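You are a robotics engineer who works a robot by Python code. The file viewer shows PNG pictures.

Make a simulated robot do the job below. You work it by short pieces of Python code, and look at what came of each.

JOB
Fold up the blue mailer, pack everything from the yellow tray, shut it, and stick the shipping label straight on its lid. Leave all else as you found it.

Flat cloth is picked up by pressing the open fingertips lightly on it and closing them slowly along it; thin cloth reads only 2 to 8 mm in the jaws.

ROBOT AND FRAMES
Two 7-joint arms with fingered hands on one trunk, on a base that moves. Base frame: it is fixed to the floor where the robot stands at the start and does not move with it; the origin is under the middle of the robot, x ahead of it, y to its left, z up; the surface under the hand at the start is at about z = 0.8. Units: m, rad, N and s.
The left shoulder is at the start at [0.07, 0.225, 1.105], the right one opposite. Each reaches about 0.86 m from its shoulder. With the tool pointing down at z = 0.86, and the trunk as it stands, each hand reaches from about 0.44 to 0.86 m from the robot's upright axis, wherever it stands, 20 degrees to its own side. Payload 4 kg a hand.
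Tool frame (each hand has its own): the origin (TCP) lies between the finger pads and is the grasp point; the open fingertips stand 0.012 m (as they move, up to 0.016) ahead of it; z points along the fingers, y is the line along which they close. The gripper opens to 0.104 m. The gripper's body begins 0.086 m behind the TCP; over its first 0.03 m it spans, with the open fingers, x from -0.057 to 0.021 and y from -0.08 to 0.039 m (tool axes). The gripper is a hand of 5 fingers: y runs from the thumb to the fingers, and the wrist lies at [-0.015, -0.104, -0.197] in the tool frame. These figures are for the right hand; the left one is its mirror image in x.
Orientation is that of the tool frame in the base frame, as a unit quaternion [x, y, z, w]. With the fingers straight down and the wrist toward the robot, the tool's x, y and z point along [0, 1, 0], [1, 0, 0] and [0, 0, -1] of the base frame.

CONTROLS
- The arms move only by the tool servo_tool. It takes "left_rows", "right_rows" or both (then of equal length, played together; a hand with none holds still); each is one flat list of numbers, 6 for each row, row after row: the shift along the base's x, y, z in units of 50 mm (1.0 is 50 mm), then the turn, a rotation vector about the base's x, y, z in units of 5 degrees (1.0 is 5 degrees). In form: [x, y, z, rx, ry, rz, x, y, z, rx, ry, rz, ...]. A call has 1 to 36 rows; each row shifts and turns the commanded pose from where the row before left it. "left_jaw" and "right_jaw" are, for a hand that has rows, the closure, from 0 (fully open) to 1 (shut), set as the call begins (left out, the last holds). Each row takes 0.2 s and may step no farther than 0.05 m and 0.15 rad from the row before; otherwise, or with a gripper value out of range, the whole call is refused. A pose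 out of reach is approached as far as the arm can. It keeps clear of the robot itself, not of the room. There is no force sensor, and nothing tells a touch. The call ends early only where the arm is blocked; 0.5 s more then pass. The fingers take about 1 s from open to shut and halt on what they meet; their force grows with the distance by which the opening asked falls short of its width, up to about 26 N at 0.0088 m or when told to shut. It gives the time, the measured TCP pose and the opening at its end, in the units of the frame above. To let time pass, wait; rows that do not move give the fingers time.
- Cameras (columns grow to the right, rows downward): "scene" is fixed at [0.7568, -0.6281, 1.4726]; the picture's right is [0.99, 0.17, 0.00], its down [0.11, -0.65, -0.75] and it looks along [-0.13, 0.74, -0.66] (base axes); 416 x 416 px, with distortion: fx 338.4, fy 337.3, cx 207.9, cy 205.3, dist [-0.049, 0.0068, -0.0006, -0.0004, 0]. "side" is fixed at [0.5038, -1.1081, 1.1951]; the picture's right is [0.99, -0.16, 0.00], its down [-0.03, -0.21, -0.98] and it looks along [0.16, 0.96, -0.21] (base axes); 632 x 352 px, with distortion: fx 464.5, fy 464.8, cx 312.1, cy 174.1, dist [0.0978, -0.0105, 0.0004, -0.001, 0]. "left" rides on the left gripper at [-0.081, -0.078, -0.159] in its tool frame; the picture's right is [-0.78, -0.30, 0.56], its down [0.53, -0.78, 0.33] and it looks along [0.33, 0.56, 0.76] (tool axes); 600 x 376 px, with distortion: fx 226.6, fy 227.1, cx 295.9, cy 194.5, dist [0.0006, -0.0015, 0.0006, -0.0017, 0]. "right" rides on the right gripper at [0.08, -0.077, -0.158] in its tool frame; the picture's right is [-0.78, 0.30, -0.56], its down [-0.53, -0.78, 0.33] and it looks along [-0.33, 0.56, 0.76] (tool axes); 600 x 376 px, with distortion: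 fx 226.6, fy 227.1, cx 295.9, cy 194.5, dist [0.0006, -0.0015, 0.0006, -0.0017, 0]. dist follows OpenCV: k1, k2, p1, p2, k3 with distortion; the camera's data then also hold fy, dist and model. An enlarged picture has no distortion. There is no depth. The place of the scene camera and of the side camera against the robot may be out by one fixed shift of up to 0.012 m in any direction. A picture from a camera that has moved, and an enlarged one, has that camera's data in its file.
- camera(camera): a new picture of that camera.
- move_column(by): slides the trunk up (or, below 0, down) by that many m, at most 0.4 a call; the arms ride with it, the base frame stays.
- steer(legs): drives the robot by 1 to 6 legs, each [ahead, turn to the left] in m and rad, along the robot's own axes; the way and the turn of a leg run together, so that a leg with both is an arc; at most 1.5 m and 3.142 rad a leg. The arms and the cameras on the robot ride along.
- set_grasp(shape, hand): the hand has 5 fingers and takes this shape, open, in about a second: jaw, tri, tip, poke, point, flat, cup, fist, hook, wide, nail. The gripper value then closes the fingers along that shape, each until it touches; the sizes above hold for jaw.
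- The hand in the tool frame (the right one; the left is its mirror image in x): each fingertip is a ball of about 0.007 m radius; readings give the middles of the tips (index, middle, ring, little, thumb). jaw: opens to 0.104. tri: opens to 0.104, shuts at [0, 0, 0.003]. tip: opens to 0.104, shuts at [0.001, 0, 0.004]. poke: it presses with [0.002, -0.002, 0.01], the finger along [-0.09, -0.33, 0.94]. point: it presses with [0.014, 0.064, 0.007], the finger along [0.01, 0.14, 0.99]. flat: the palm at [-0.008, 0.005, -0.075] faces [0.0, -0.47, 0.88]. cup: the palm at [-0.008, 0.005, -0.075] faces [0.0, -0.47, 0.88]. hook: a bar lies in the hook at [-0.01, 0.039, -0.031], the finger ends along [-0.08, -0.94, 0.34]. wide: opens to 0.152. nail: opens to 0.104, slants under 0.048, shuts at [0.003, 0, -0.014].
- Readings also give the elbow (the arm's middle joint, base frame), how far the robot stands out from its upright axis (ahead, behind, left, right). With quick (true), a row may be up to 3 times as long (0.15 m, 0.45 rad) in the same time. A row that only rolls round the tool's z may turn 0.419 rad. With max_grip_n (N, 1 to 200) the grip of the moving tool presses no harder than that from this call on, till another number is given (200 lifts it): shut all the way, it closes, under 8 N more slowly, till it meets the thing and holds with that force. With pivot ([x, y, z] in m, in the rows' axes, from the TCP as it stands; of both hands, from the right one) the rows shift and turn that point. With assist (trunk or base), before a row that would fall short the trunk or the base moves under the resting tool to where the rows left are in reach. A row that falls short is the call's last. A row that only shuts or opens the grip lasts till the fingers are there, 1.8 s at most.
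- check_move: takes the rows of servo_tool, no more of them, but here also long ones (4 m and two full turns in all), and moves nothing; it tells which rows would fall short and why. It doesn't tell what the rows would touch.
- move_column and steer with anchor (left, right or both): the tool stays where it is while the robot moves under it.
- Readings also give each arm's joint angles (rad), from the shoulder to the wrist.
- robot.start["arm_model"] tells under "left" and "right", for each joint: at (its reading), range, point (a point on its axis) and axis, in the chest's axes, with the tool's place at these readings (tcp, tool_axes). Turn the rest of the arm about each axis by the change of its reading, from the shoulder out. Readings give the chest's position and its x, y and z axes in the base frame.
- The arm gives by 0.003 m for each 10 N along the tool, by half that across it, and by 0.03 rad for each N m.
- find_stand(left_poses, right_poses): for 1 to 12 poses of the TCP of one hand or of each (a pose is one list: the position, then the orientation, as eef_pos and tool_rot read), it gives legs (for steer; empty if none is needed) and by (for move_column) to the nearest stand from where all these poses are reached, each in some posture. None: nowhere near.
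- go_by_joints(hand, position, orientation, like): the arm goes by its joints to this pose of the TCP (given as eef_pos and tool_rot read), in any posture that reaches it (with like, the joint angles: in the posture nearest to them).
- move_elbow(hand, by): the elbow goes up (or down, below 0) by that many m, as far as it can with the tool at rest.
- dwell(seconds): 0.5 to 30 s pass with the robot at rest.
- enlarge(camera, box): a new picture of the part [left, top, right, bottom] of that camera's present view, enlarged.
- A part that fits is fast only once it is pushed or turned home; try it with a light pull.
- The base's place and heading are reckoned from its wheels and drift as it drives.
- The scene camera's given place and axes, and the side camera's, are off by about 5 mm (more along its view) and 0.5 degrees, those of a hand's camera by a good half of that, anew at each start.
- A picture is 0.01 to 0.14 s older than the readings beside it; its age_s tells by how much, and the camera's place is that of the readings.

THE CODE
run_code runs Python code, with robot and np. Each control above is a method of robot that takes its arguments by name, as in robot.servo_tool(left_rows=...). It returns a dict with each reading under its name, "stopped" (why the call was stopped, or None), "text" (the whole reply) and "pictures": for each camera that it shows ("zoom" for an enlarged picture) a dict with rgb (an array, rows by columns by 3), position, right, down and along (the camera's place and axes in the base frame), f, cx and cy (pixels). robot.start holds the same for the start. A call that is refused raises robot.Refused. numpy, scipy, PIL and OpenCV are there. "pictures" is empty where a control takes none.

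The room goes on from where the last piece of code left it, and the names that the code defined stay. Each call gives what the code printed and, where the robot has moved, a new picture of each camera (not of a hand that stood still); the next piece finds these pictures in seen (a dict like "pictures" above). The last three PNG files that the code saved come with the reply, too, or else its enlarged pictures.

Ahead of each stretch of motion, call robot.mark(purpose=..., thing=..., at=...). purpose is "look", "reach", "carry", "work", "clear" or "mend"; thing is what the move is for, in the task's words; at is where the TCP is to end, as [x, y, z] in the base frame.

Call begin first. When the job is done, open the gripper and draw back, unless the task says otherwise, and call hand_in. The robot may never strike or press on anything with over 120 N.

Request:
begin()

```text
The code runs in /workdir/runs/start0.
time_s: 0.0
left_eef_pos: [0.5138, 0.3294, 1.0252]
left_tool_rot: [0.707, 0.707, 0.0, 0.001]
left_finger_gap: 0.1037
left_shape: jaw
left_fingertips: [[-0.0063, 0.0581, 0.0028], [0.0112, 0.0586, 0.004], [0.0272, 0.0611, 0.0001], [0.0426, 0.0572, -0.0193], [0.0004, -0.0592, 0.0024]]
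left_joint angles: [0.887, 0.759, -0.141, 2.002, 0.876, -2.007, 0.435]
left_elbow: [0.2678, 0.4486, 0.9705]
right_eef_pos: [0.4951, -0.1184, 1.0907]
right_tool_rot: [0.707, 0.707, 0.0, 0.001]
right_finger_gap: 0.1035
right_shape: jaw
right_fingertips: [[0.0062, 0.0579, 0.0035], [-0.0106, 0.0587, 0.0035], [-0.0279, 0.0599, 0.0001], [-0.0428, 0.0567, -0.019], [0.0004, -0.0586, 0.0013]]
right_joint angles: [1.656, 0.621, -1.051, 2.0, -1.925, 1.895, -1.941]
right_elbow: [0.349, -0.4026, 1.1396]
trunk travel left (down, up): [-0.6, 0.34]
robot x, y, heading: [-0.0014, 0.0037, -0.003]
stands out: [0.591, 0.27, 0.529, 0.479]
chest position: [0.0014, -0.0012, 1.1053]
chest axes: [[1.0, 0.0, -0.0002], [0.0, 1.0, -0.0001], [0.0002, 0.0001, 1.0]]
at 0 s; pictures: scene, right, left, side
```

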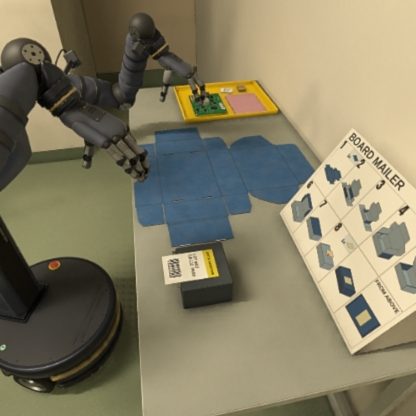

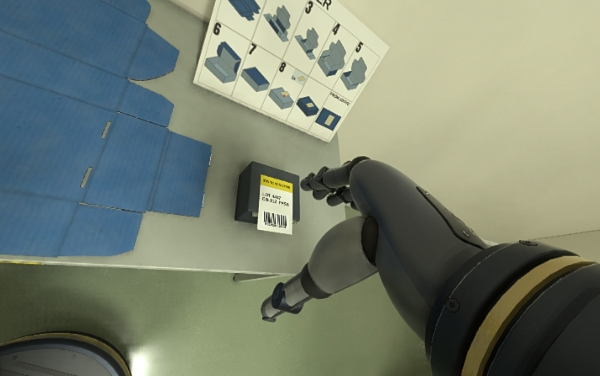

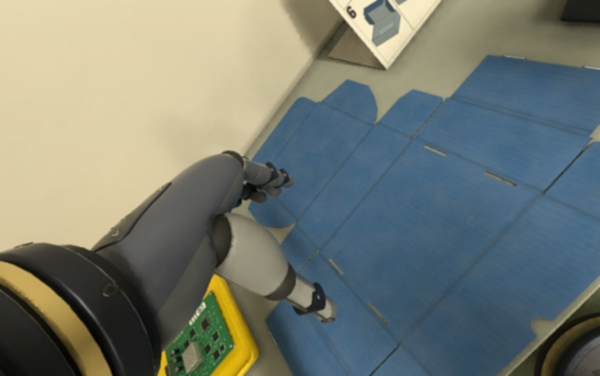

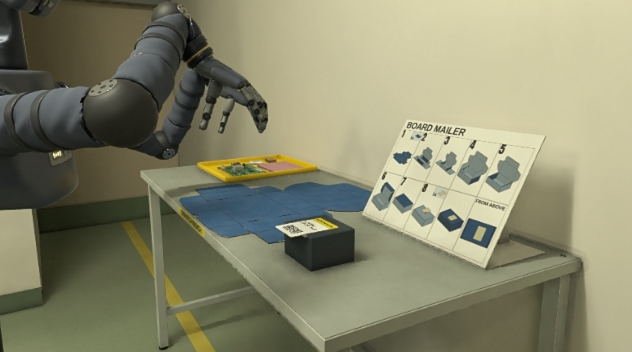

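```python
from PIL import Image
import cv2, json
print(robot.start.keys())
print(robot.start['arm_model'])
def save(p,name,scale=1):
    im=Image.fromarray(p['rgb'] if isinstance(p,dict) else p)
    if scale!=1: im=im.resize((int(im.width*scale),int(im.height*scale)),Image.LANCZOS)
    im.save(name)
r=robot.enlarge(camera='side',box=[355,110,555,280]); z=r['pictures']['zoom']; print(z['rgb'].shape, {k:v for k,v in z.items() if k!='rgb'}); save(z,'a.png')
r=robot.enlarge(camera='scene',box=[120,110,320,270]); save(r['pictures']['zoom'],'b.png')
r=robot.enlarge(camera='scene',box=[165,65,285,135]); save(r['pictures']['zoom'],'c.png')
```

```text
dict_keys(['stopped', 'text', 'time_s', 'left_eef_pos', 'left_tool_rot', 'left_finger_gap', 'left_shape', 'left_fingertips', 'left_joint angles', 'left_elbow', 'right_eef_pos', 'right_tool_rot', 'right_finger_gap', 'right_shape', 'right_fingertips', 'right_joint angles', 'right_elbow', 'trunk travel left (down, up)', 'robot x, y, heading', 'stands out', 'chest position', 'chest axes', 'pictures', 'arm_model'])
{'left': {'at': [0.88628, 0.75974, -0.14207, 2.00242, 0.87563, -2.00748, 0.43459], 'range': [[-1.15192, 2.96706], [-0.40143, 2.56563], [-2.56563, 2.56563], [0.03491, 2.51327], [-2.86234, 2.86234], [-2.00713, 2.00713], [-3.00197, 3.00197]], 'point': [[0.0698, 0.1549, 0.0001], [0.0698, 0.2249, 0.0001], [0.1254, 0.2931, -0.0453], [0.2692, 0.4502, -0.137], [0.3252, 0.424, -0.0569], [0.4099, 0.3436, 0.1186], [0.443, 0.3436, 0.0746]], 'axis': [[0.0, -1.0, -0.0001], [0.6322, -0.0001, 0.7748], [-0.5618, -0.6887, 0.4583], [0.4387, -0.7177, -0.5408], [-0.402, 0.3815, -0.8324], [-0.3362, -0.9071, -0.2533], [-0.6017, -0.0001, 0.7987]], 'slides': [False, False, False, False, False, False, False], 'tcp': [0.5143, 0.3286, -0.0787], 'tool_axes':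 [[-0.0002, 1.0, 0.0], [1.0, 0.0002, -0.0001], [-0.0001, 0.0, -1.0]]}, 'right': {'at': [1.65719, 0.62204, -1.05139, 2.00085, -1.92475, 1.89473, -1.93993], 'range': [[-1.15192, 2.96706], [-0.40143, 2.56563], [-2.56563, 2.56563], [0.03491, 2.51327], [-2.86234, 2.86234], [-2.00713, 2.00713], [-3.00197, 3.00197]], 'point': [[0.0698, -0.1551, 0.0001], [0.0698, -0.2251, 0.0001], [0.15, -0.2828, 0.007], [0.3462, -0.4033, 0.034], [0.3728, -0.3203, 0.0854], [0.39, -0.1339, 0.1824], [0.4231, -0.1339, 0.1384]], 'axis': [[0.0, -1.0, -0.0001], [0.0864, 0.0001, -0.9963], [0.8096, -0.5827, 0.0702], [-0.3632, -0.4034, 0.8398], [0.0815, 0.8842, 0.46], [-0.7447, 0.3608, -0.5615], [0.602, -0.0001, -0.7985]], 'slides': [False, False, False, False, False, False, False], 'tcp': [0.4945, -0.1189, -0.0149], 'tool_axes': [[0.0, 1.0, -0.0001], [1.0, 0.0, 0.0002], [0.0002, -0.0001, -1.0]]}}
(351, 632, 3) {'position': array([ 0.5038, -1.1081,  1.1951]), 'right': array([ 0.9872, -0.1592,  0.    ]), 'down': array([-0.0339, -0.2103, -0.977 ]), 'along': array([ 0.1556,  0.9646, -0.2131]), 'f': 964.4, 'cx': 25.2, 'cy': 132.7, 'age_s': 0.048}
at 0 s; pictures: a.png, b.png, c.png
```

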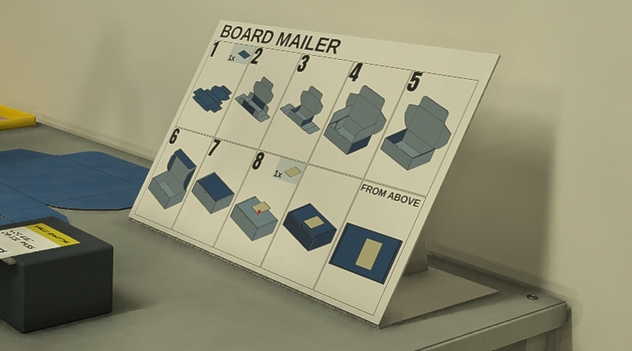

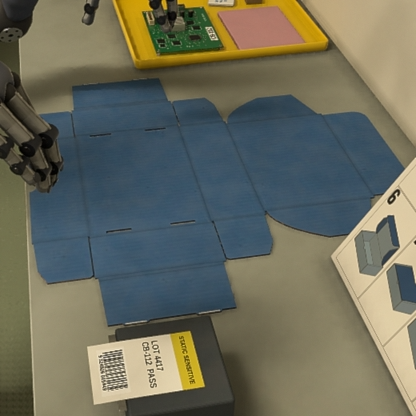

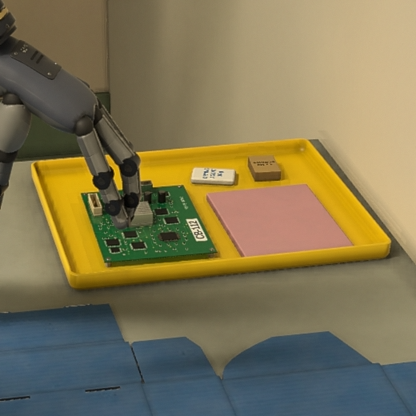

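```python
r=robot.enlarge(camera='right',box=[190,0,400,150]); z=r['pictures']['zoom']; print(z['rgb'].shape); save(z,'a.png',2)
r=robot.enlarge(camera='side',box=[385,125,490,195]); save(r['pictures']['zoom'],'b.png',2)
r=robot.enlarge(camera='side',box=[445,130,550,200]); save(r['pictures']['zoom'],'c.png',2)
```

```text
(377, 600, 3)
at 0 s; pictures: a.png, b.png, c.png
```

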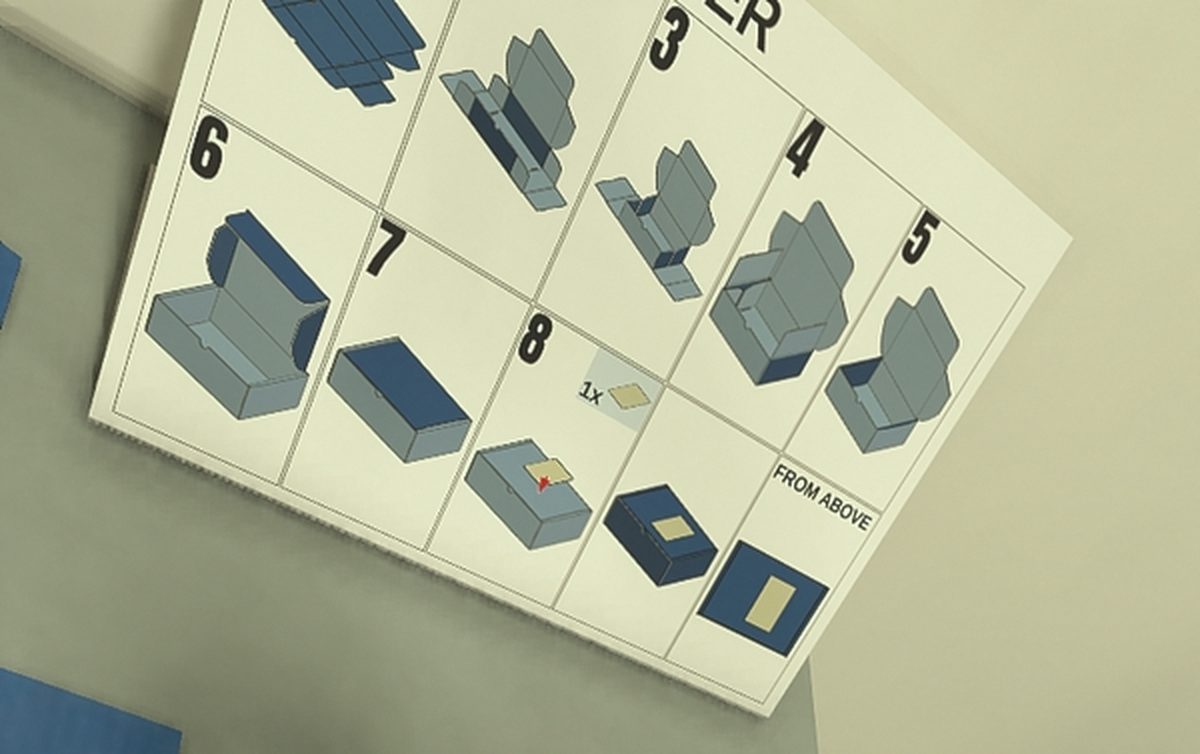

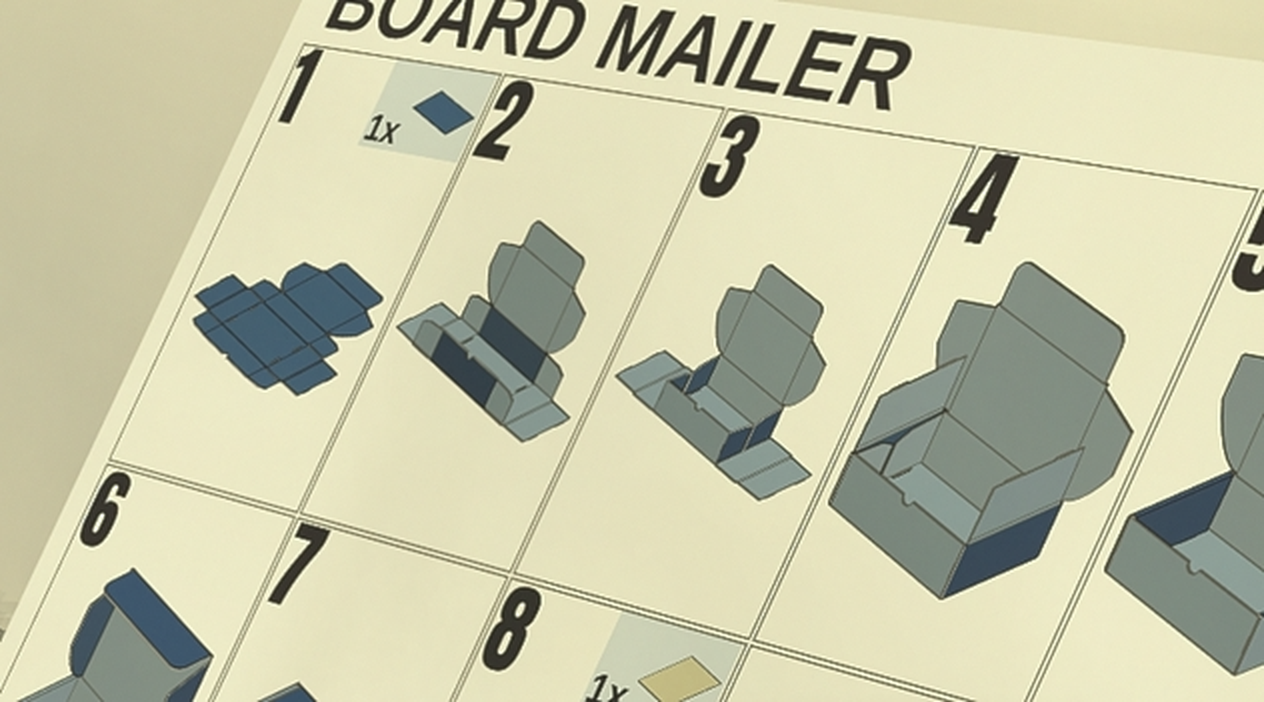

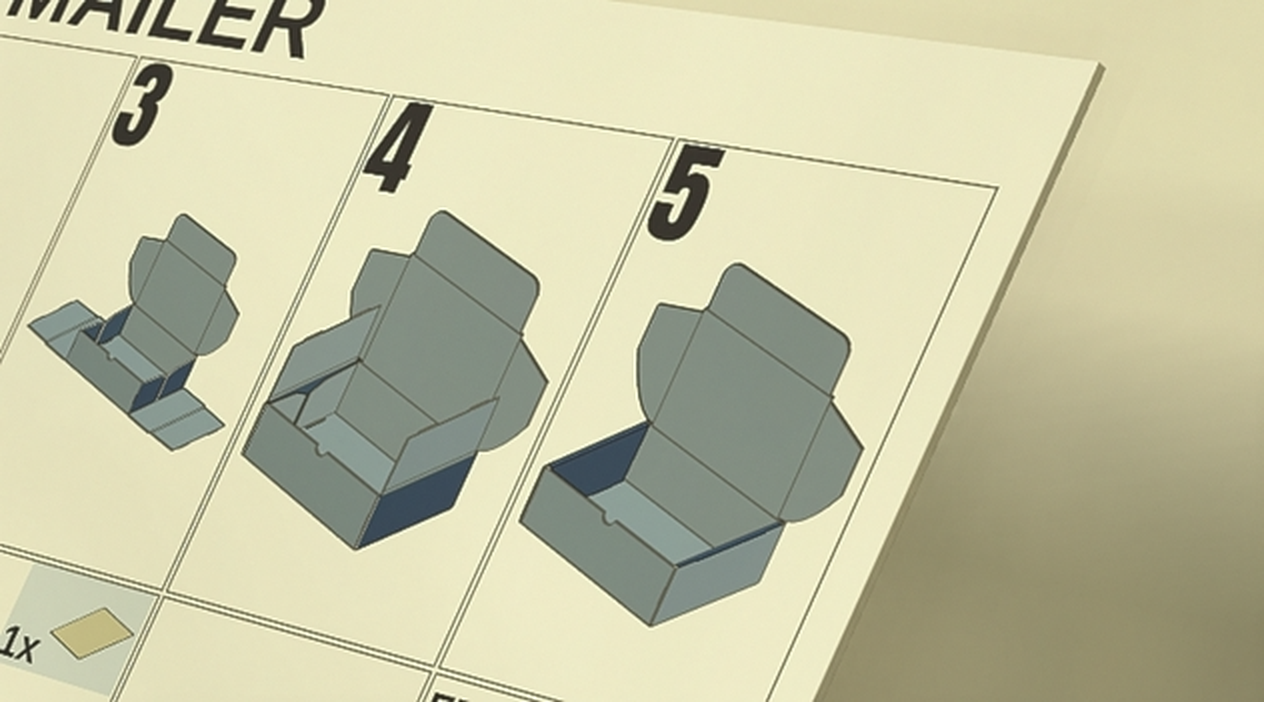

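```python
r=robot.enlarge(camera='side',box=[365,170,470,240]); save(r['pictures']['zoom'],'a.png',2)
r=robot.enlarge(camera='side',box=[420,185,525,265]); save(r['pictures']['zoom'],'b.png',2)
r=robot.enlarge(camera='scene',box=[275,125,416,300]); save(r['pictures']['zoom'],'c.png',2.5)
```

```text
at 0 s; pictures: a.png, b.png, c.png
```

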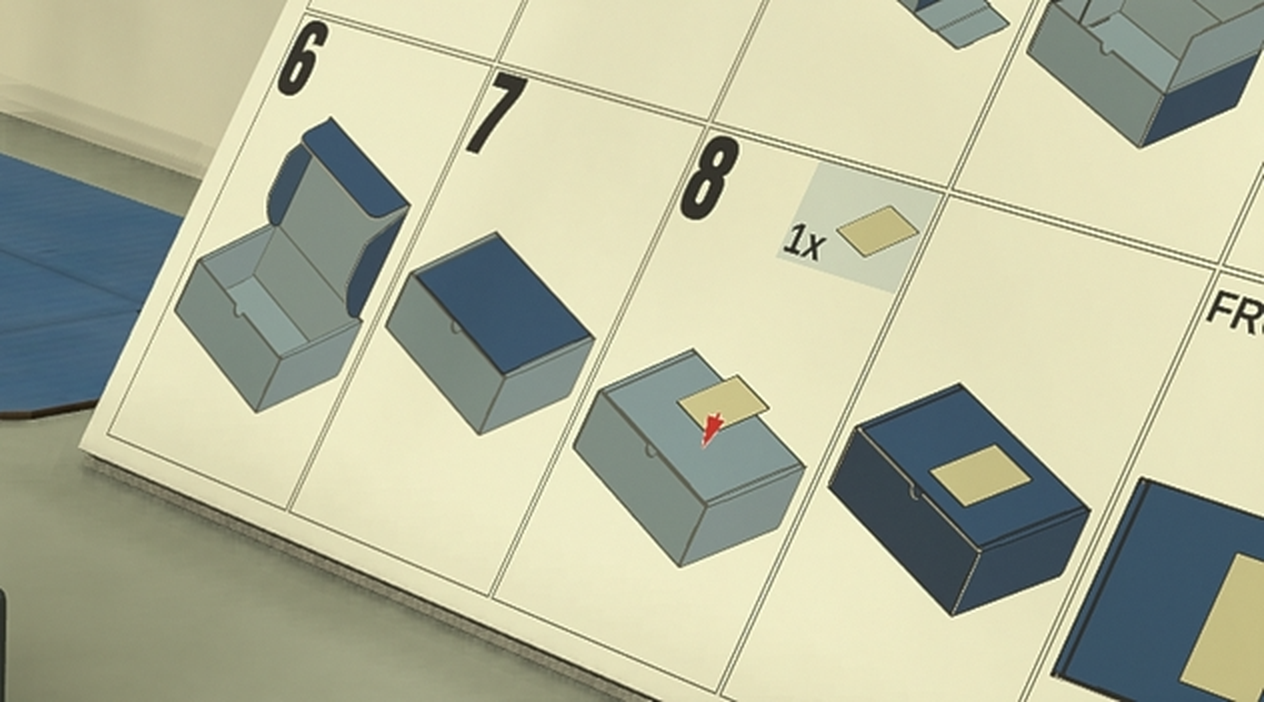

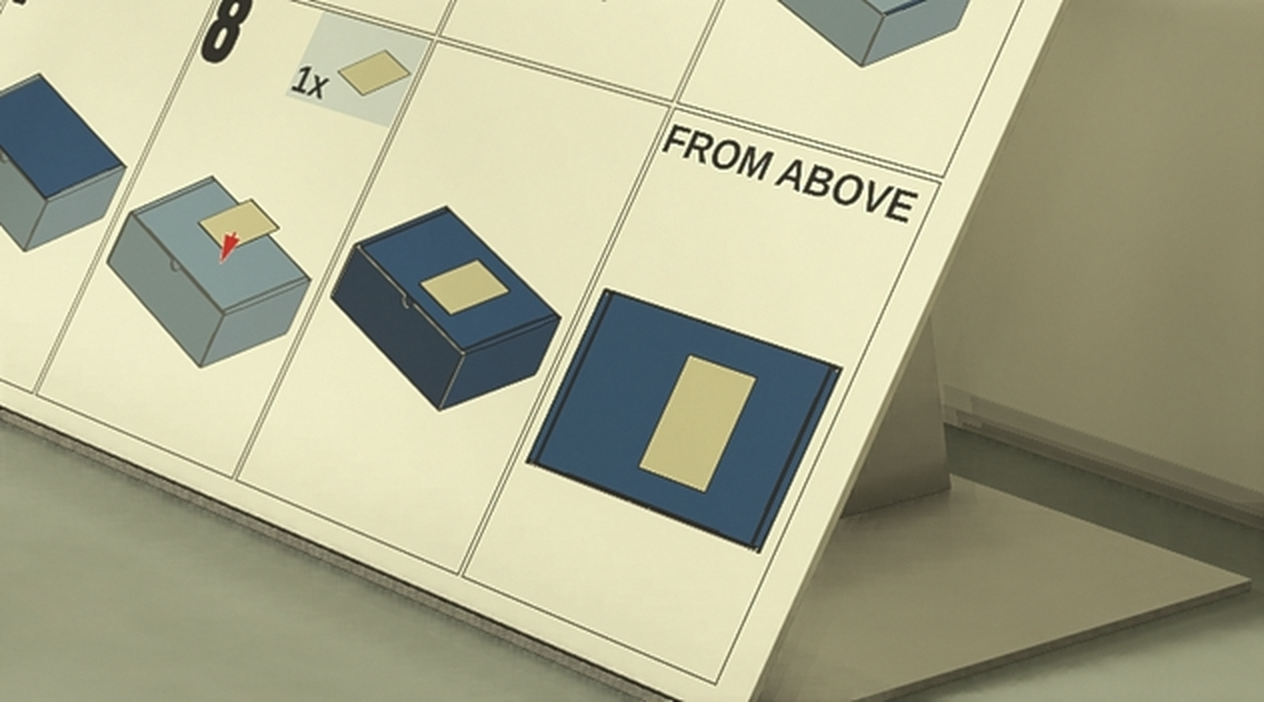

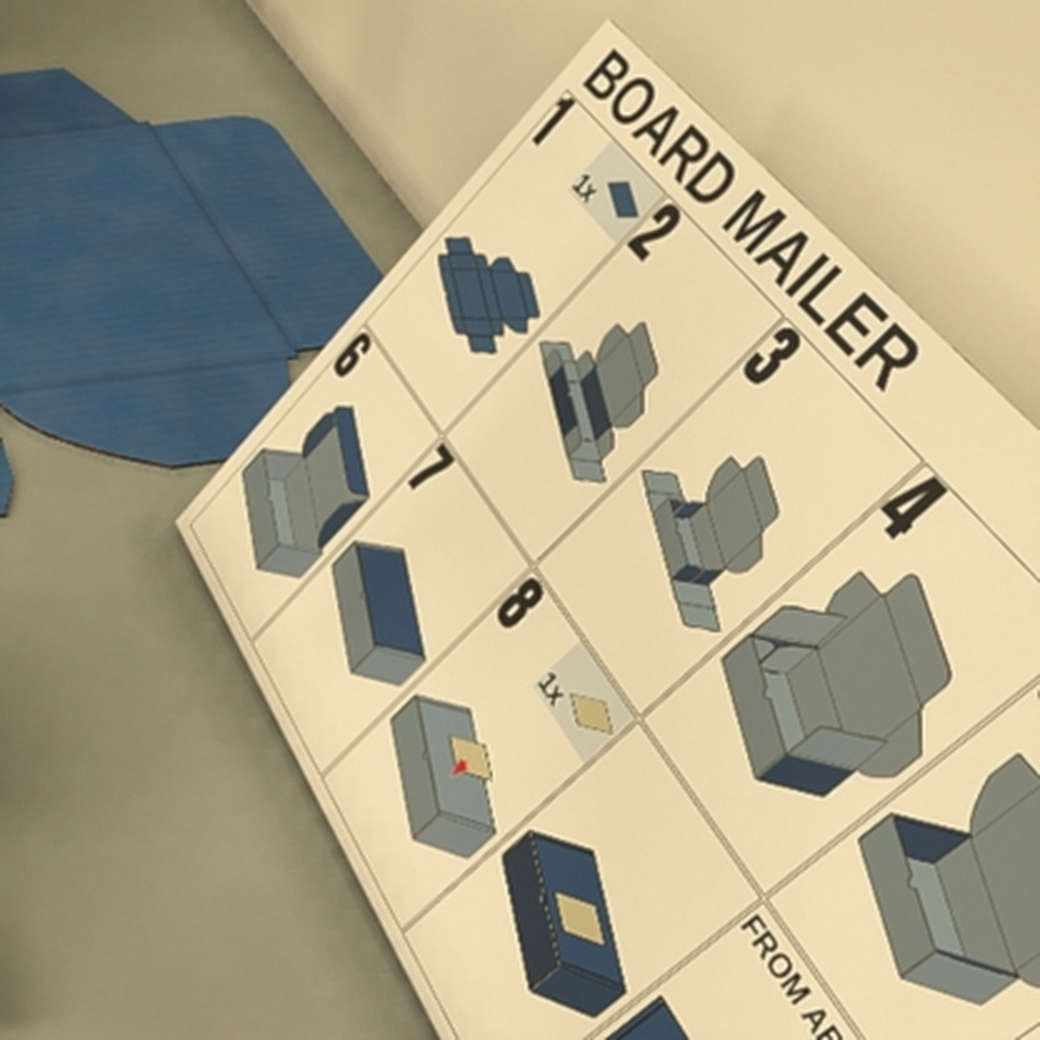

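```python
P0=robot.start['pictures']
for k,p in P0.items(): print(k,{a:b for a,b in p.items() if a!='rgb'})
def camK(p):
    fx=p['f']; fy=p.get('fy',fx); d=np.array(p.get('dist',[0,0,0,0,0]),float)
    return fx,fy,p['cx'],p['cy'],d
def proj(p,X):
    X=np.asarray(X,float); sh=X.shape[:-1]; X=X.reshape(-1,3)-np.asarray(p['position'])
    x=X@np.asarray(p['right']); y=X@np.asarray(p['down']); z=X@np.asarray(p['along'])
    z=np.where(z>1e-4,z,np.nan)
    x=x/z;y=y/z; fx,fy,cx,cy,d=camK(p); r2=x*x+y*y
    rad=1+d[0]*r2+d[1]*r2**2+d[4]*r2**3
    xd=x*rad+2*d[2]*x*y+d[3]*(r2+2*x*x); yd=y*rad+d[2]*(r2+2*y*y)+2*d[3]*x*y
    return np.stack([fx*xd+cx,fy*yd+cy],-1).reshape(sh+(2,))
def ray(p,uv):
    fx,fy,cx,cy,d=camK(p)
    K=np.array([[fx,0,cx],[0,fy,cy],[0,0,1.]])
    n=cv2.undistortPoints(np.array([[uv]],float),K,d)[0,0]
    v=n[0]*np.asarray(p['right'])+n[1]*np.asarray(p['down'])+np.asarray(p['along'])
    return np.asarray(p['position'],float),v/np.linalg.norm(v)
def onz(p,uv,z):
    o,v=ray(p,uv); return o+v*(z-o[2])/v[2]
def tri(*pairs):
    A=np.zeros((3,3));b=np.zeros(3);R=[]
    for p,uv in pairs:
        o,v=ray(p,uv);M=np.eye(3)-np.outer(v,v);A+=M;b+=M@o;R.append((o,M))
    X=np.linalg.solve(A,b); return X,[float(np.linalg.norm(M@(X-o))) for o,M in R]
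def ortho(p,z,x0,x1,y0,y1,res=0.001):
    # image: up = +x, left = +y
    xs=np.arange(x1,x0,-res); ys=np.arange(y1,y0,-res)
    X,Y=np.meshgrid(xs,ys,indexing='ij')
    uv=proj(p,np.stack([X,Y,np.full_like(X,z)],-1)); uv=np.nan_to_num(uv,nan=-1e4).astype(np.float32)
    return cv2.remap(np.ascontiguousarray(p['rgb']),uv[...,0],uv[...,1],cv2.INTER_CUBIC)
def grid(im,x0,x1,y0,y1,res,step=0.05):
    im=im.copy()
    for x in np.arange(np.ceil(x0/step)*step,x1,step):
        r=int(round((x1-x)/res)); ov=im.copy(); cv2.line(ov,(0,r),(im.shape[1],r),(255,255,255),1); im=cv2.addWeighted(ov,.3,im,.7,0); cv2.putText(im,'%.2f'%x,(2,r-2),0,0.4,(255,255,0),1)
    for y in np.arange(np.ceil(y0/step)*step,y1,step):
        c=int(round((y1-y)/res)); ov=im.copy(); cv2.line(ov,(c,0),(c,im.shape[0]),(255,255,255),1); im=cv2.addWeighted(ov,.3,im,.7,0); cv2.putText(im,'%.2f'%y,(c+2,12),0,0.4,(255,255,0),1)
    return im
ZS=robot.enlarge(camera='scene',box=[120,70,330,320])['pictures']['zoom']
B=(0.35,1.1,-0.45,0.8)
for n,p in zip('abc',[ZS,P0['left'],P0['right']]):
    save(grid(ortho(p,0.8,*B,res=0.001),*B,0.001),n+'.png')
```

```text
scene {'position': array([ 0.7568, -0.6281,  1.4726]), 'right': array([0.9856, 0.1694, 0.    ]), 'down': array([ 0.1122, -0.653 , -0.749 ]), 'along': array([-0.1269,  0.7381, -0.6626]), 'f': 338.4, 'cx': 207.9, 'cy': 205.3, 'fy': 337.3, 'dist': array([-0.049 ,  0.0068, -0.0006, -0.0004,  0.    ]), 'model': 'radial', 'age_s': 0.028}
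right {'position': array([ 0.4174, -0.0386,  1.2483]), 'right': array([ 0.2957, -0.7764,  0.5564]), 'down': array([-0.7775, -0.534 , -0.3322]), 'along': array([ 0.5551, -0.3345, -0.7615]), 'f': 226.6, 'cx': 295.9, 'cy': 194.5, 'fy': 227.1, 'dist': array([ 0.0006, -0.0015,  0.0006, -0.0017,  0.    ]), 'model': 'radial', 'age_s': 0.016}
left {'position': array([0.4372, 0.2478, 1.1846]), 'right': array([-0.2956, -0.7764, -0.5565]), 'down': array([-0.7768,  0.5344, -0.333 ]), 'along': array([ 0.5561,  0.3339, -0.7612]), 'f': 226.6, 'cx': 295.9, 'cy': 194.5, 'fy': 227.1, 'dist': array([ 0.0006, -0.0015,  0.0006, -0.0017,  0.    ]), 'model': 'radial', 'age_s': 0.029}
side {'position': array([ 0.5038, -1.1081,  1.1951]), 'right': array([ 0.9872, -0.1592,  0.    ]), 'down': array([-0.0339, -0.2103, -0.977 ]), 'along': array([ 0.1556,  0.9646, -0.2131]), 'f': 464.5, 'cx': 312.1, 'cy': 174.1, 'fy': 464.8, 'dist': array([ 0.0978, -0.0105,  0.0004, -0.001 ,  0.    ]), 'model': 'radial', 'age_s': 0.048}
at 0 s; pictures: a.png, b.png, c.png
```

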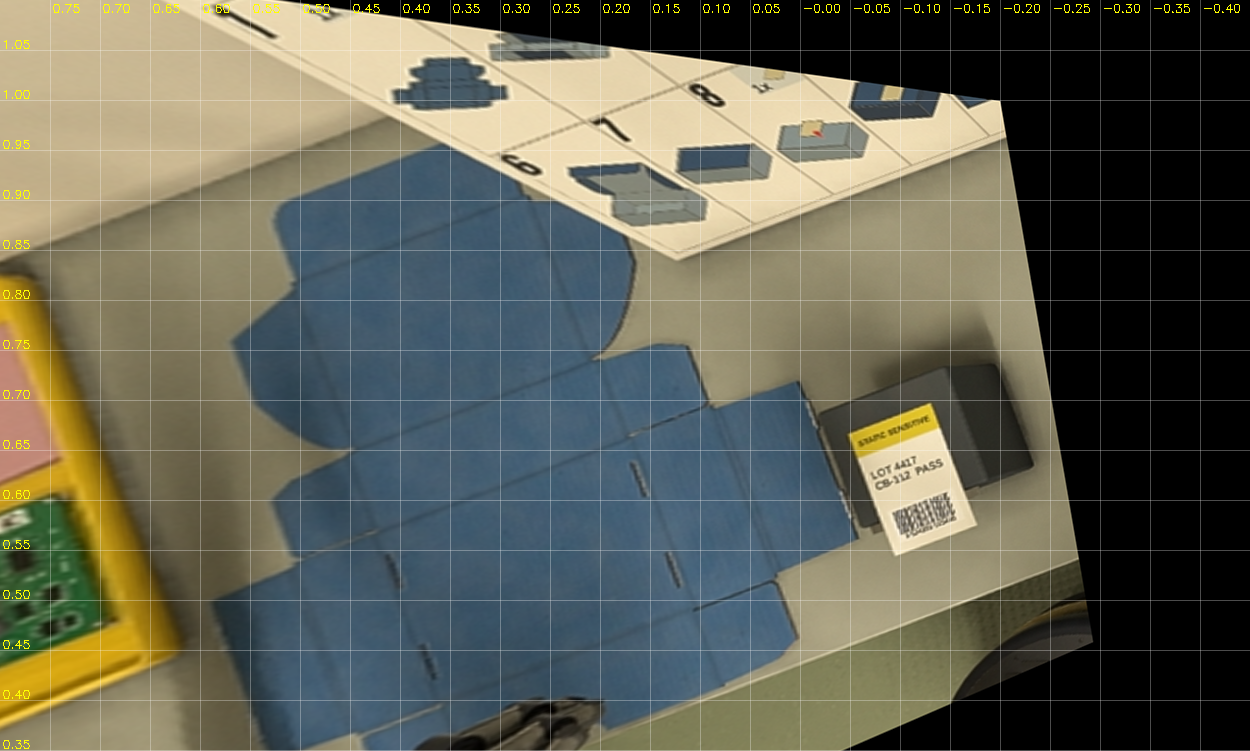

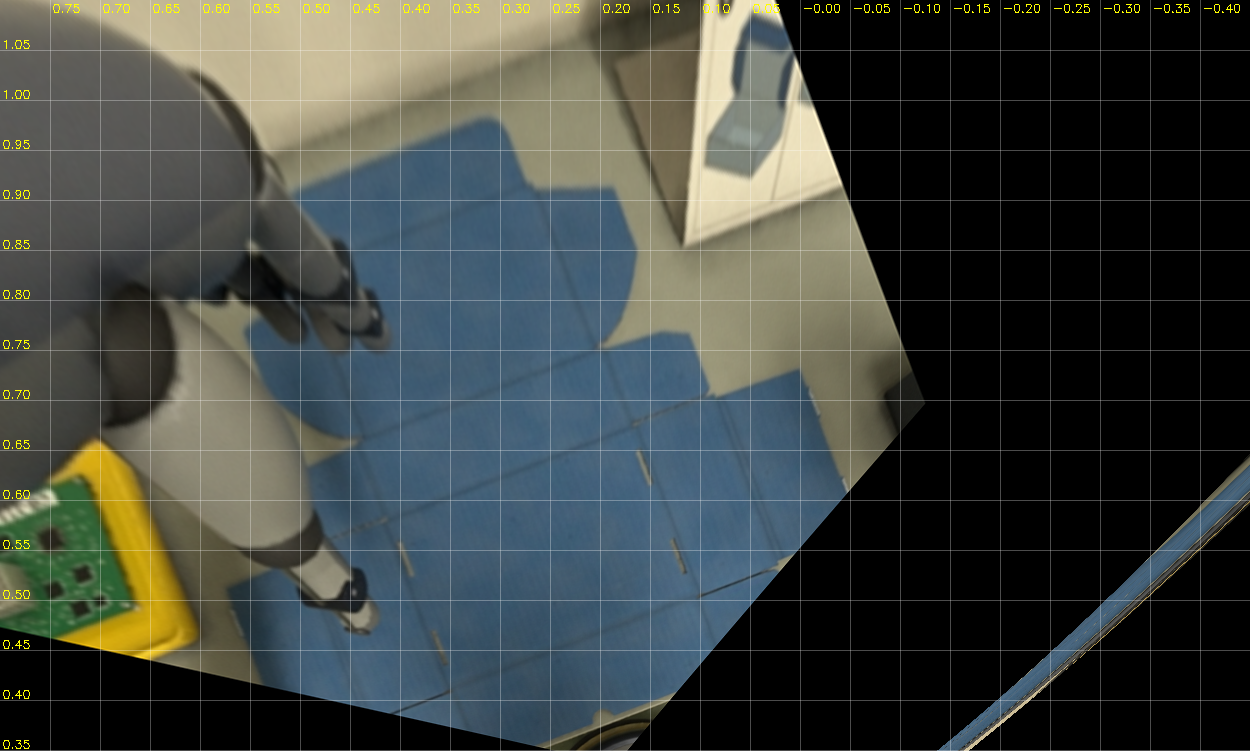

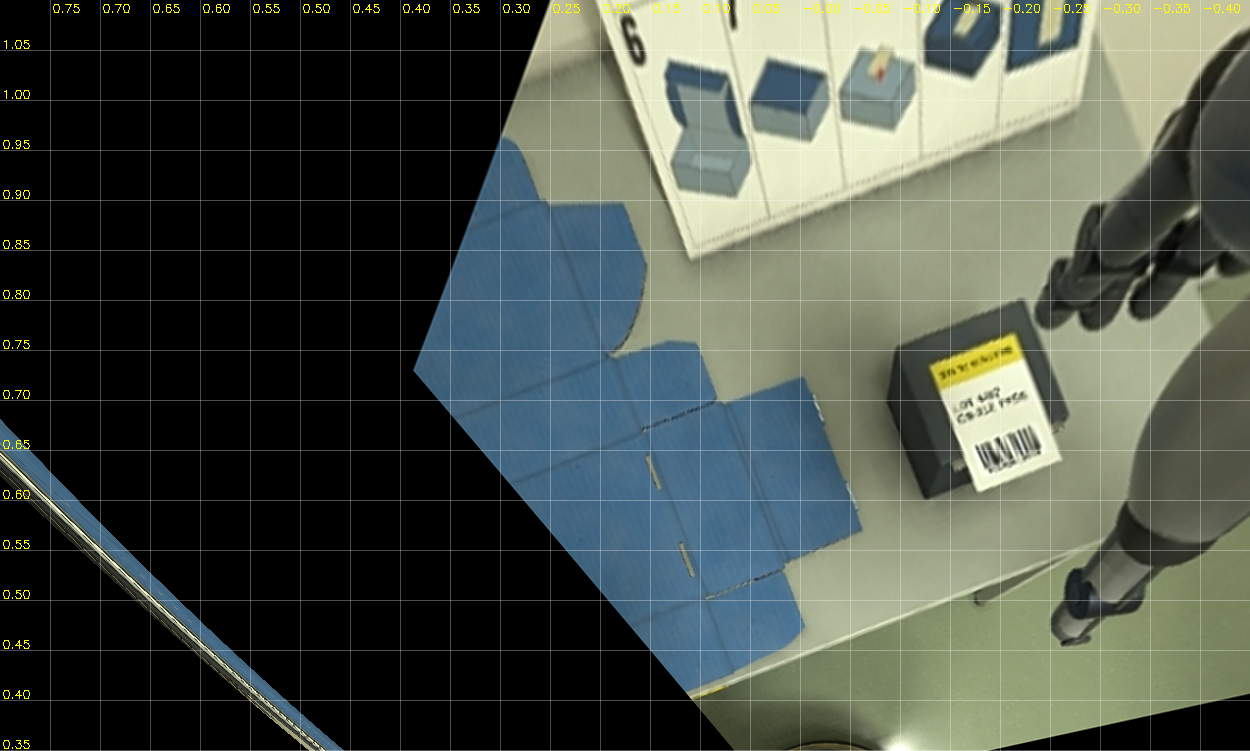

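```python
TH=np.radians(21.0)
def frame(th):
    return np.array([[np.cos(th),-np.sin(th),0],[np.sin(th),np.cos(th),0],[0,0,1]])
RT=frame(TH)
def orthoT(p,z,u0,u1,v0,v1,res=0.001,R=None):
    R=RT if R is None else R
    us=np.arange(u1,u0,-res); vs=np.arange(v1,v0,-res)
    U,V=np.meshgrid(us,vs,indexing='ij')
    X=np.stack([U,V,np.full_like(U,z)],-1)@R.T
    uv=proj(p,X); uv=np.nan_to_num(uv,nan=-1e4)
    # guard against distortion wrap-around
    d=X-np.asarray(p['position']); c=(d@np.asarray(p['along']))/np.linalg.norm(d,axis=-1)
    uv[c<0.45]=-1e4
    uv=uv.astype(np.float32)
    return cv2.remap(np.ascontiguousarray(p['rgb']),uv[...,0],uv[...,1],cv2.INTER_CUBIC)
def tiles(cam,box,nx,ny):
    l,t,r,b=box; out=[]
    for i in range(nx):
        for j in range(ny):
            bx=[l+(r-l)*i/nx-2,t+(b-t)*j/ny-2,l+(r-l)*(i+1)/nx+2,t+(b-t)*(j+1)/ny+2]
            W,H={'scene':(416,416),'side':(632,352)}.get(cam,(600,376))
            bx=[int(max(0,bx[0])),int(max(0,bx[1])),int(min(W,bx[2])),int(min(H,bx[3]))]
            out.append(robot.enlarge(camera=cam,box=bx)['pictures']['zoom'])
    return out
def mosaic(ps,*a,**k):
    acc=None
    for p in ps:
        im=orthoT(p,*a,**k); q=dict(p); q['rgb']=np.full_like(p['rgb'],255); q['rgb'][:2]=0;q['rgb'][-2:]=0;q['rgb'][:,:2]=0;q['rgb'][:,-2:]=0
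        m=orthoT(q,*a,**k)[...,0]>250
        if acc is None: acc=np.zeros_like(im)
        acc[m]=im[m]
    return acc
TS0=tiles('scene',[120,70,330,320],3,3)
TL0=tiles('left',[150,40,600,376],3,3)
TR0=tiles('right',[0,0,330,280],2,3)
B=(0.40,1.10,-0.45,0.65)
for n,ps in zip('abc',[TS0,TL0,TR0]):
    save(grid(mosaic(ps,0.8,*B,res=0.0008),*B,0.0008),n+'.png')
```

```text
at 0 s; pictures: a.png, b.png, c.png
```

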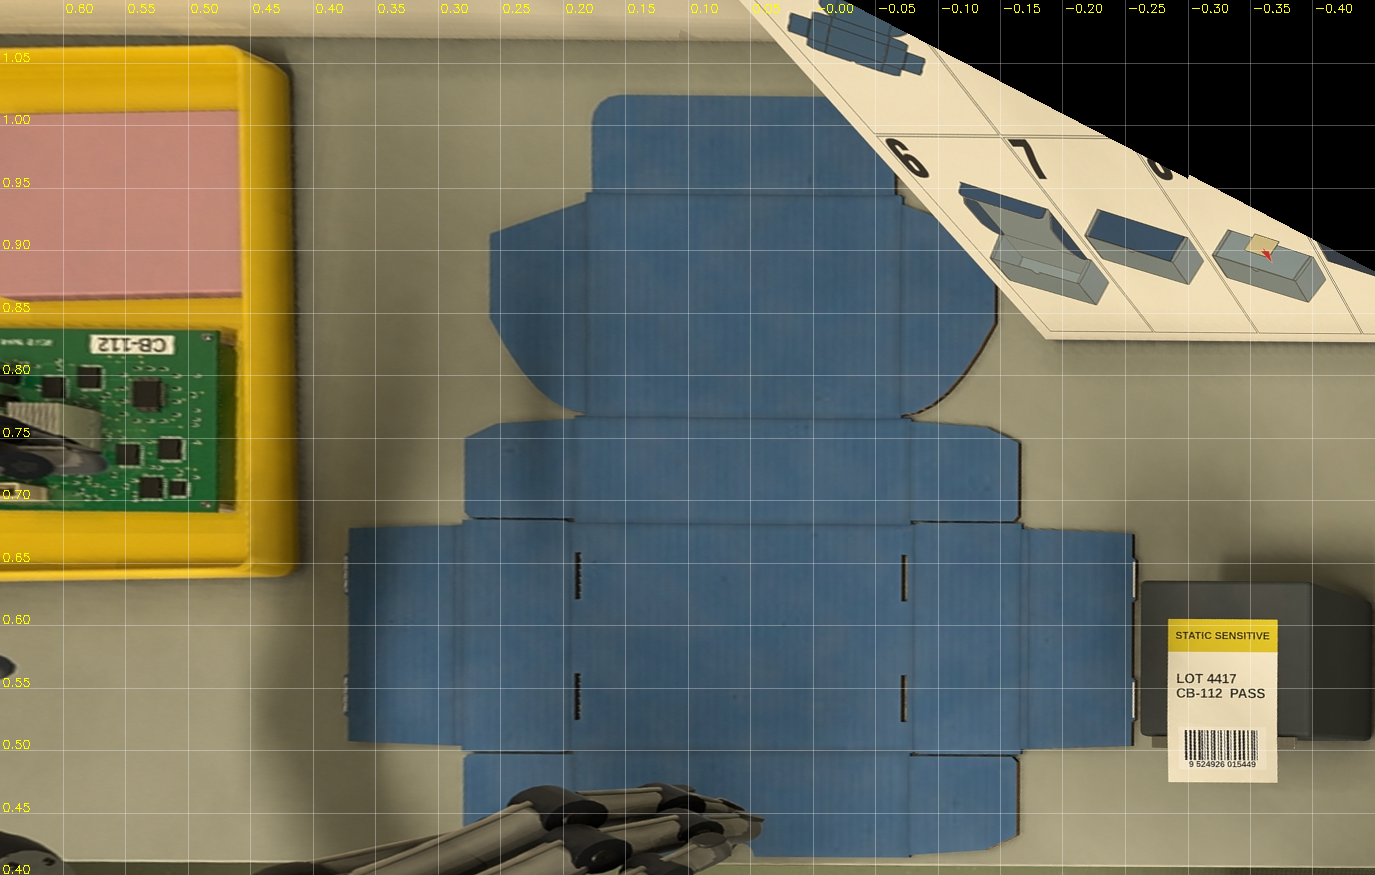

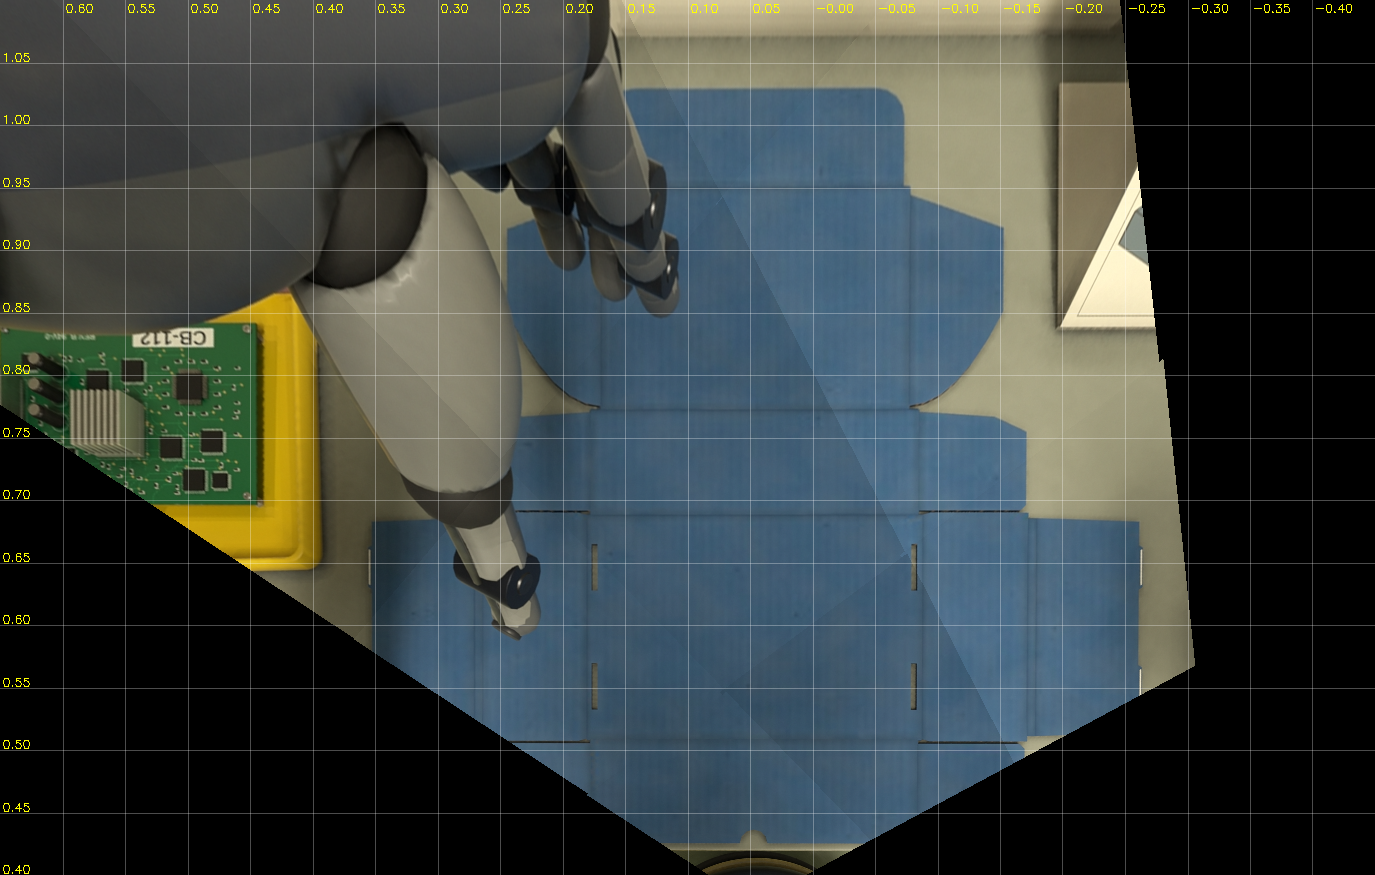

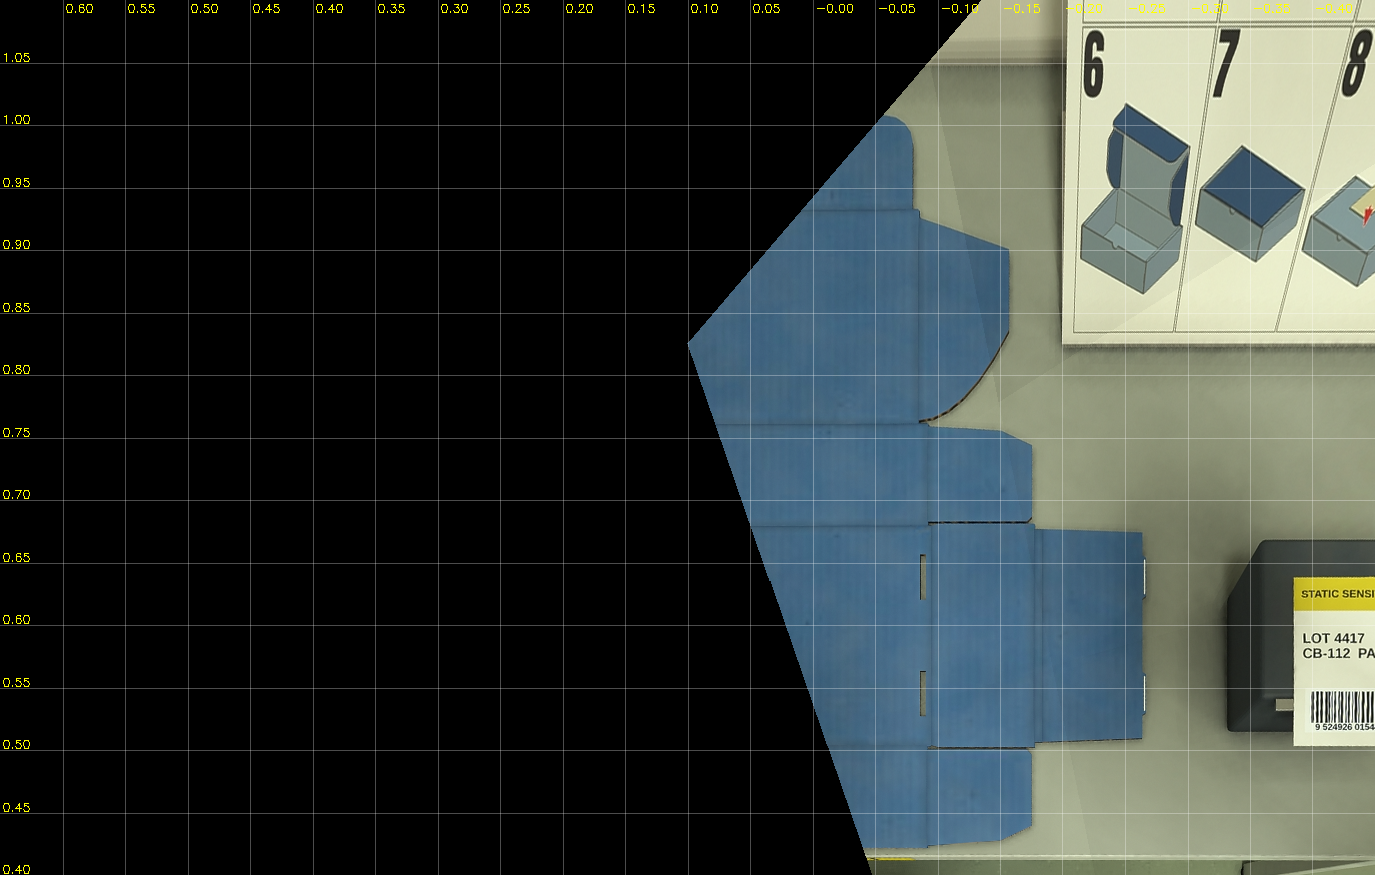

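```python
r=robot.enlarge(camera='side',box=[170,180,275,250]); S1=r['pictures']['zoom']; save(S1,'a.png',2)
r=robot.enlarge(camera='side',box=[235,195,340,265]); S2=r['pictures']['zoom']; save(S2,'b.png',2)
r=robot.enlarge(camera='side',box=[280,170,385,230]); S3=r['pictures']['zoom']; save(S3,'c.png',2)
```

```text
at 0 s; pictures: a.png, b.png, c.png
```

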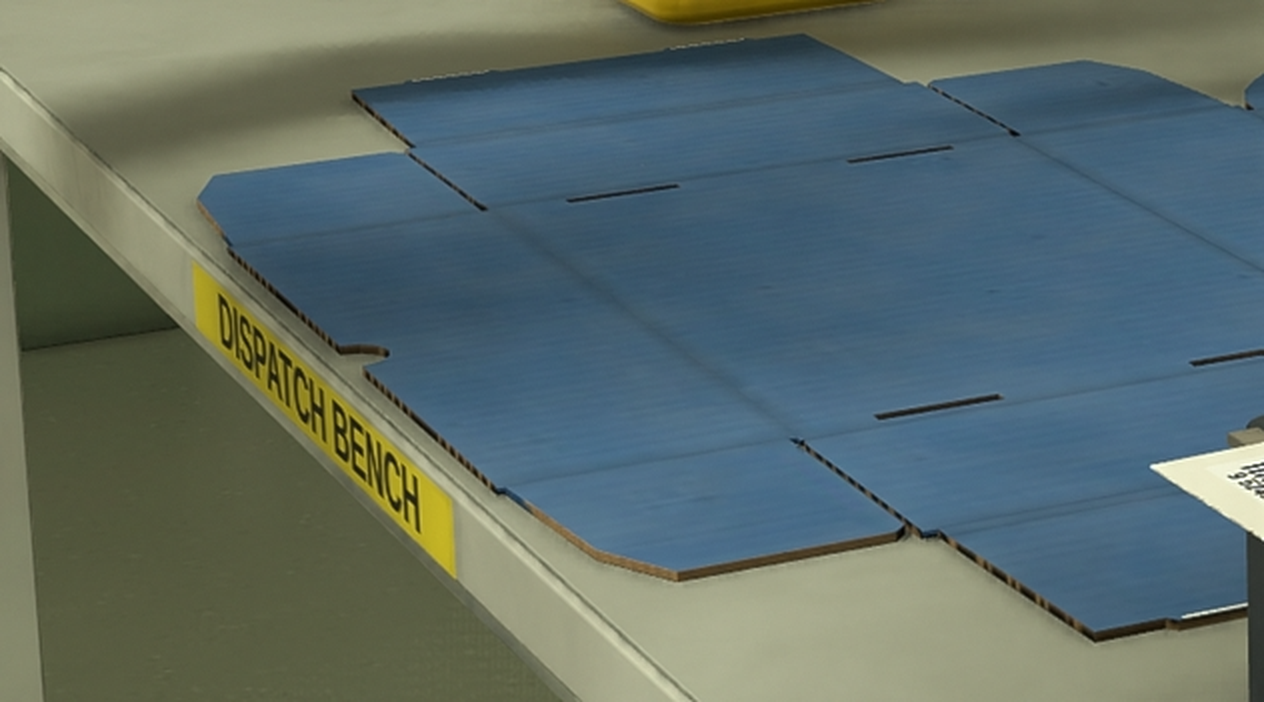

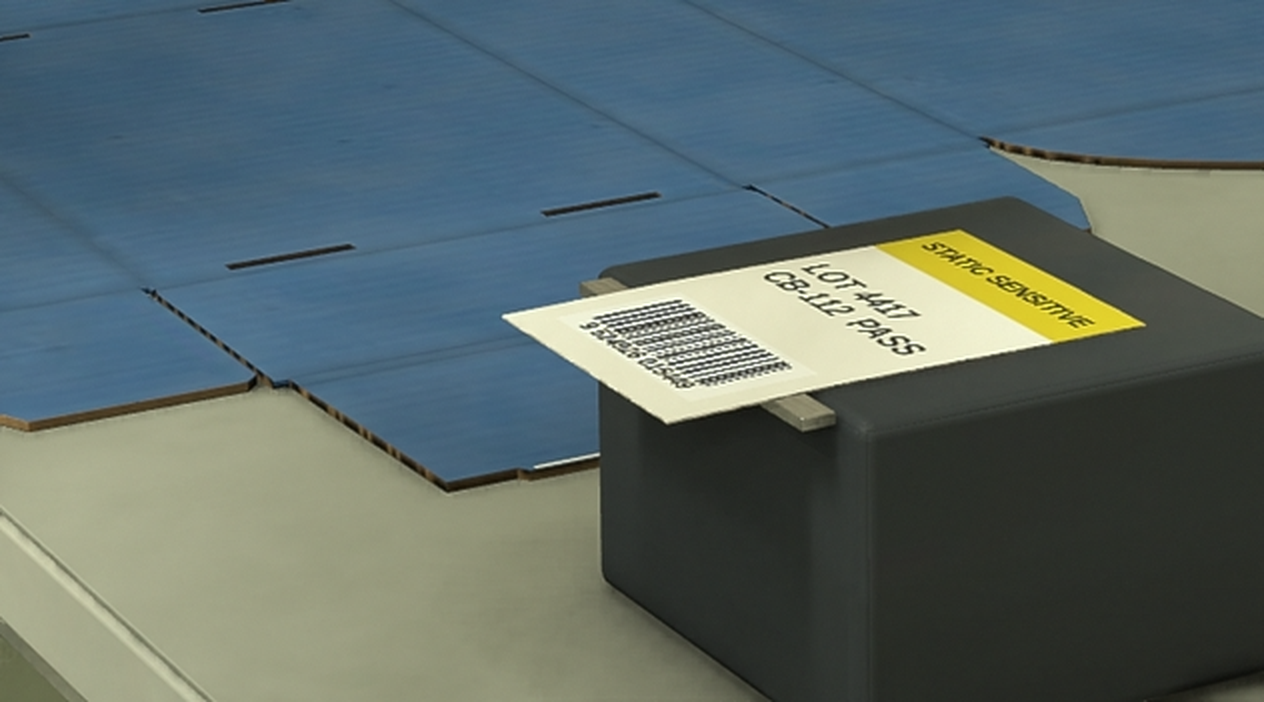

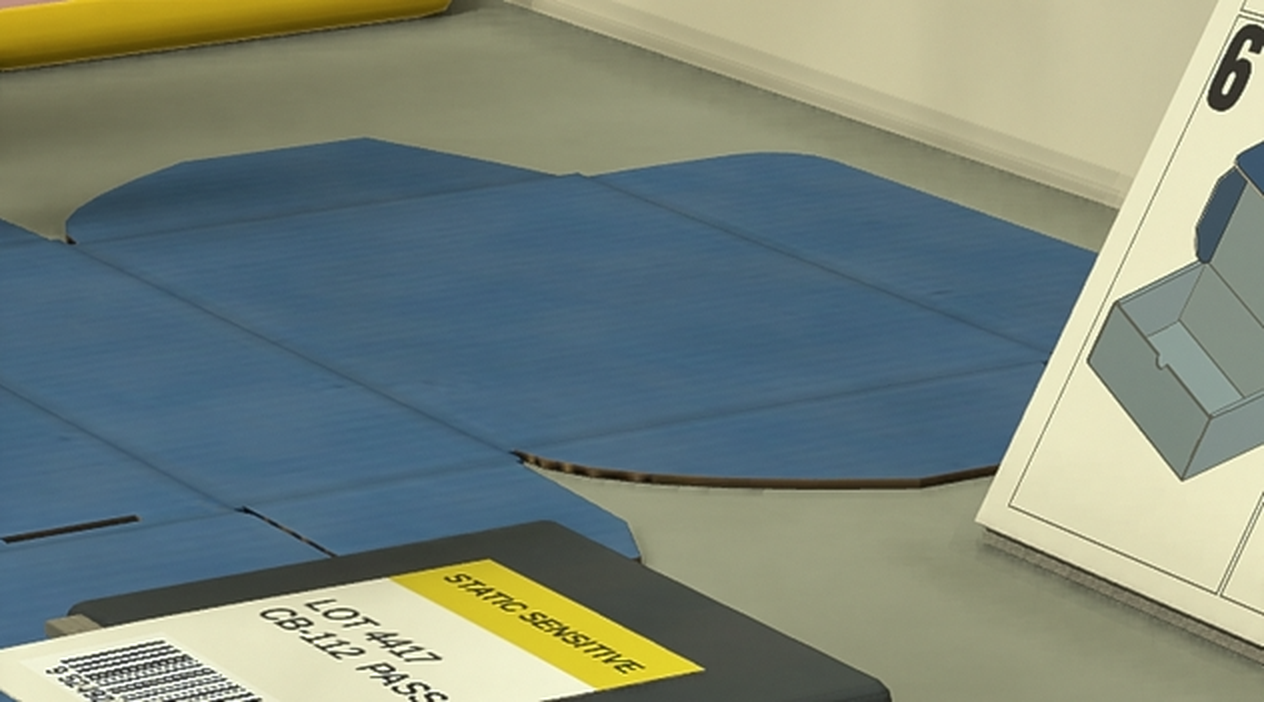

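```python
r=robot.enlarge(camera='side',box=[195,145,320,190]); S4=r['pictures']['zoom']; save(S4,'a.png',2)
r=robot.enlarge(camera='scene',box=[205,75,275,125]); S5=r['pictures']['zoom']; save(S5,'b.png',2.5)
r=robot.enlarge(camera='side',box=[130,10,300,145]); S6=r['pictures']['zoom']; save(S6,'c.png',2)
```

```text
at 0 s; pictures: a.png, b.png, c.png
```

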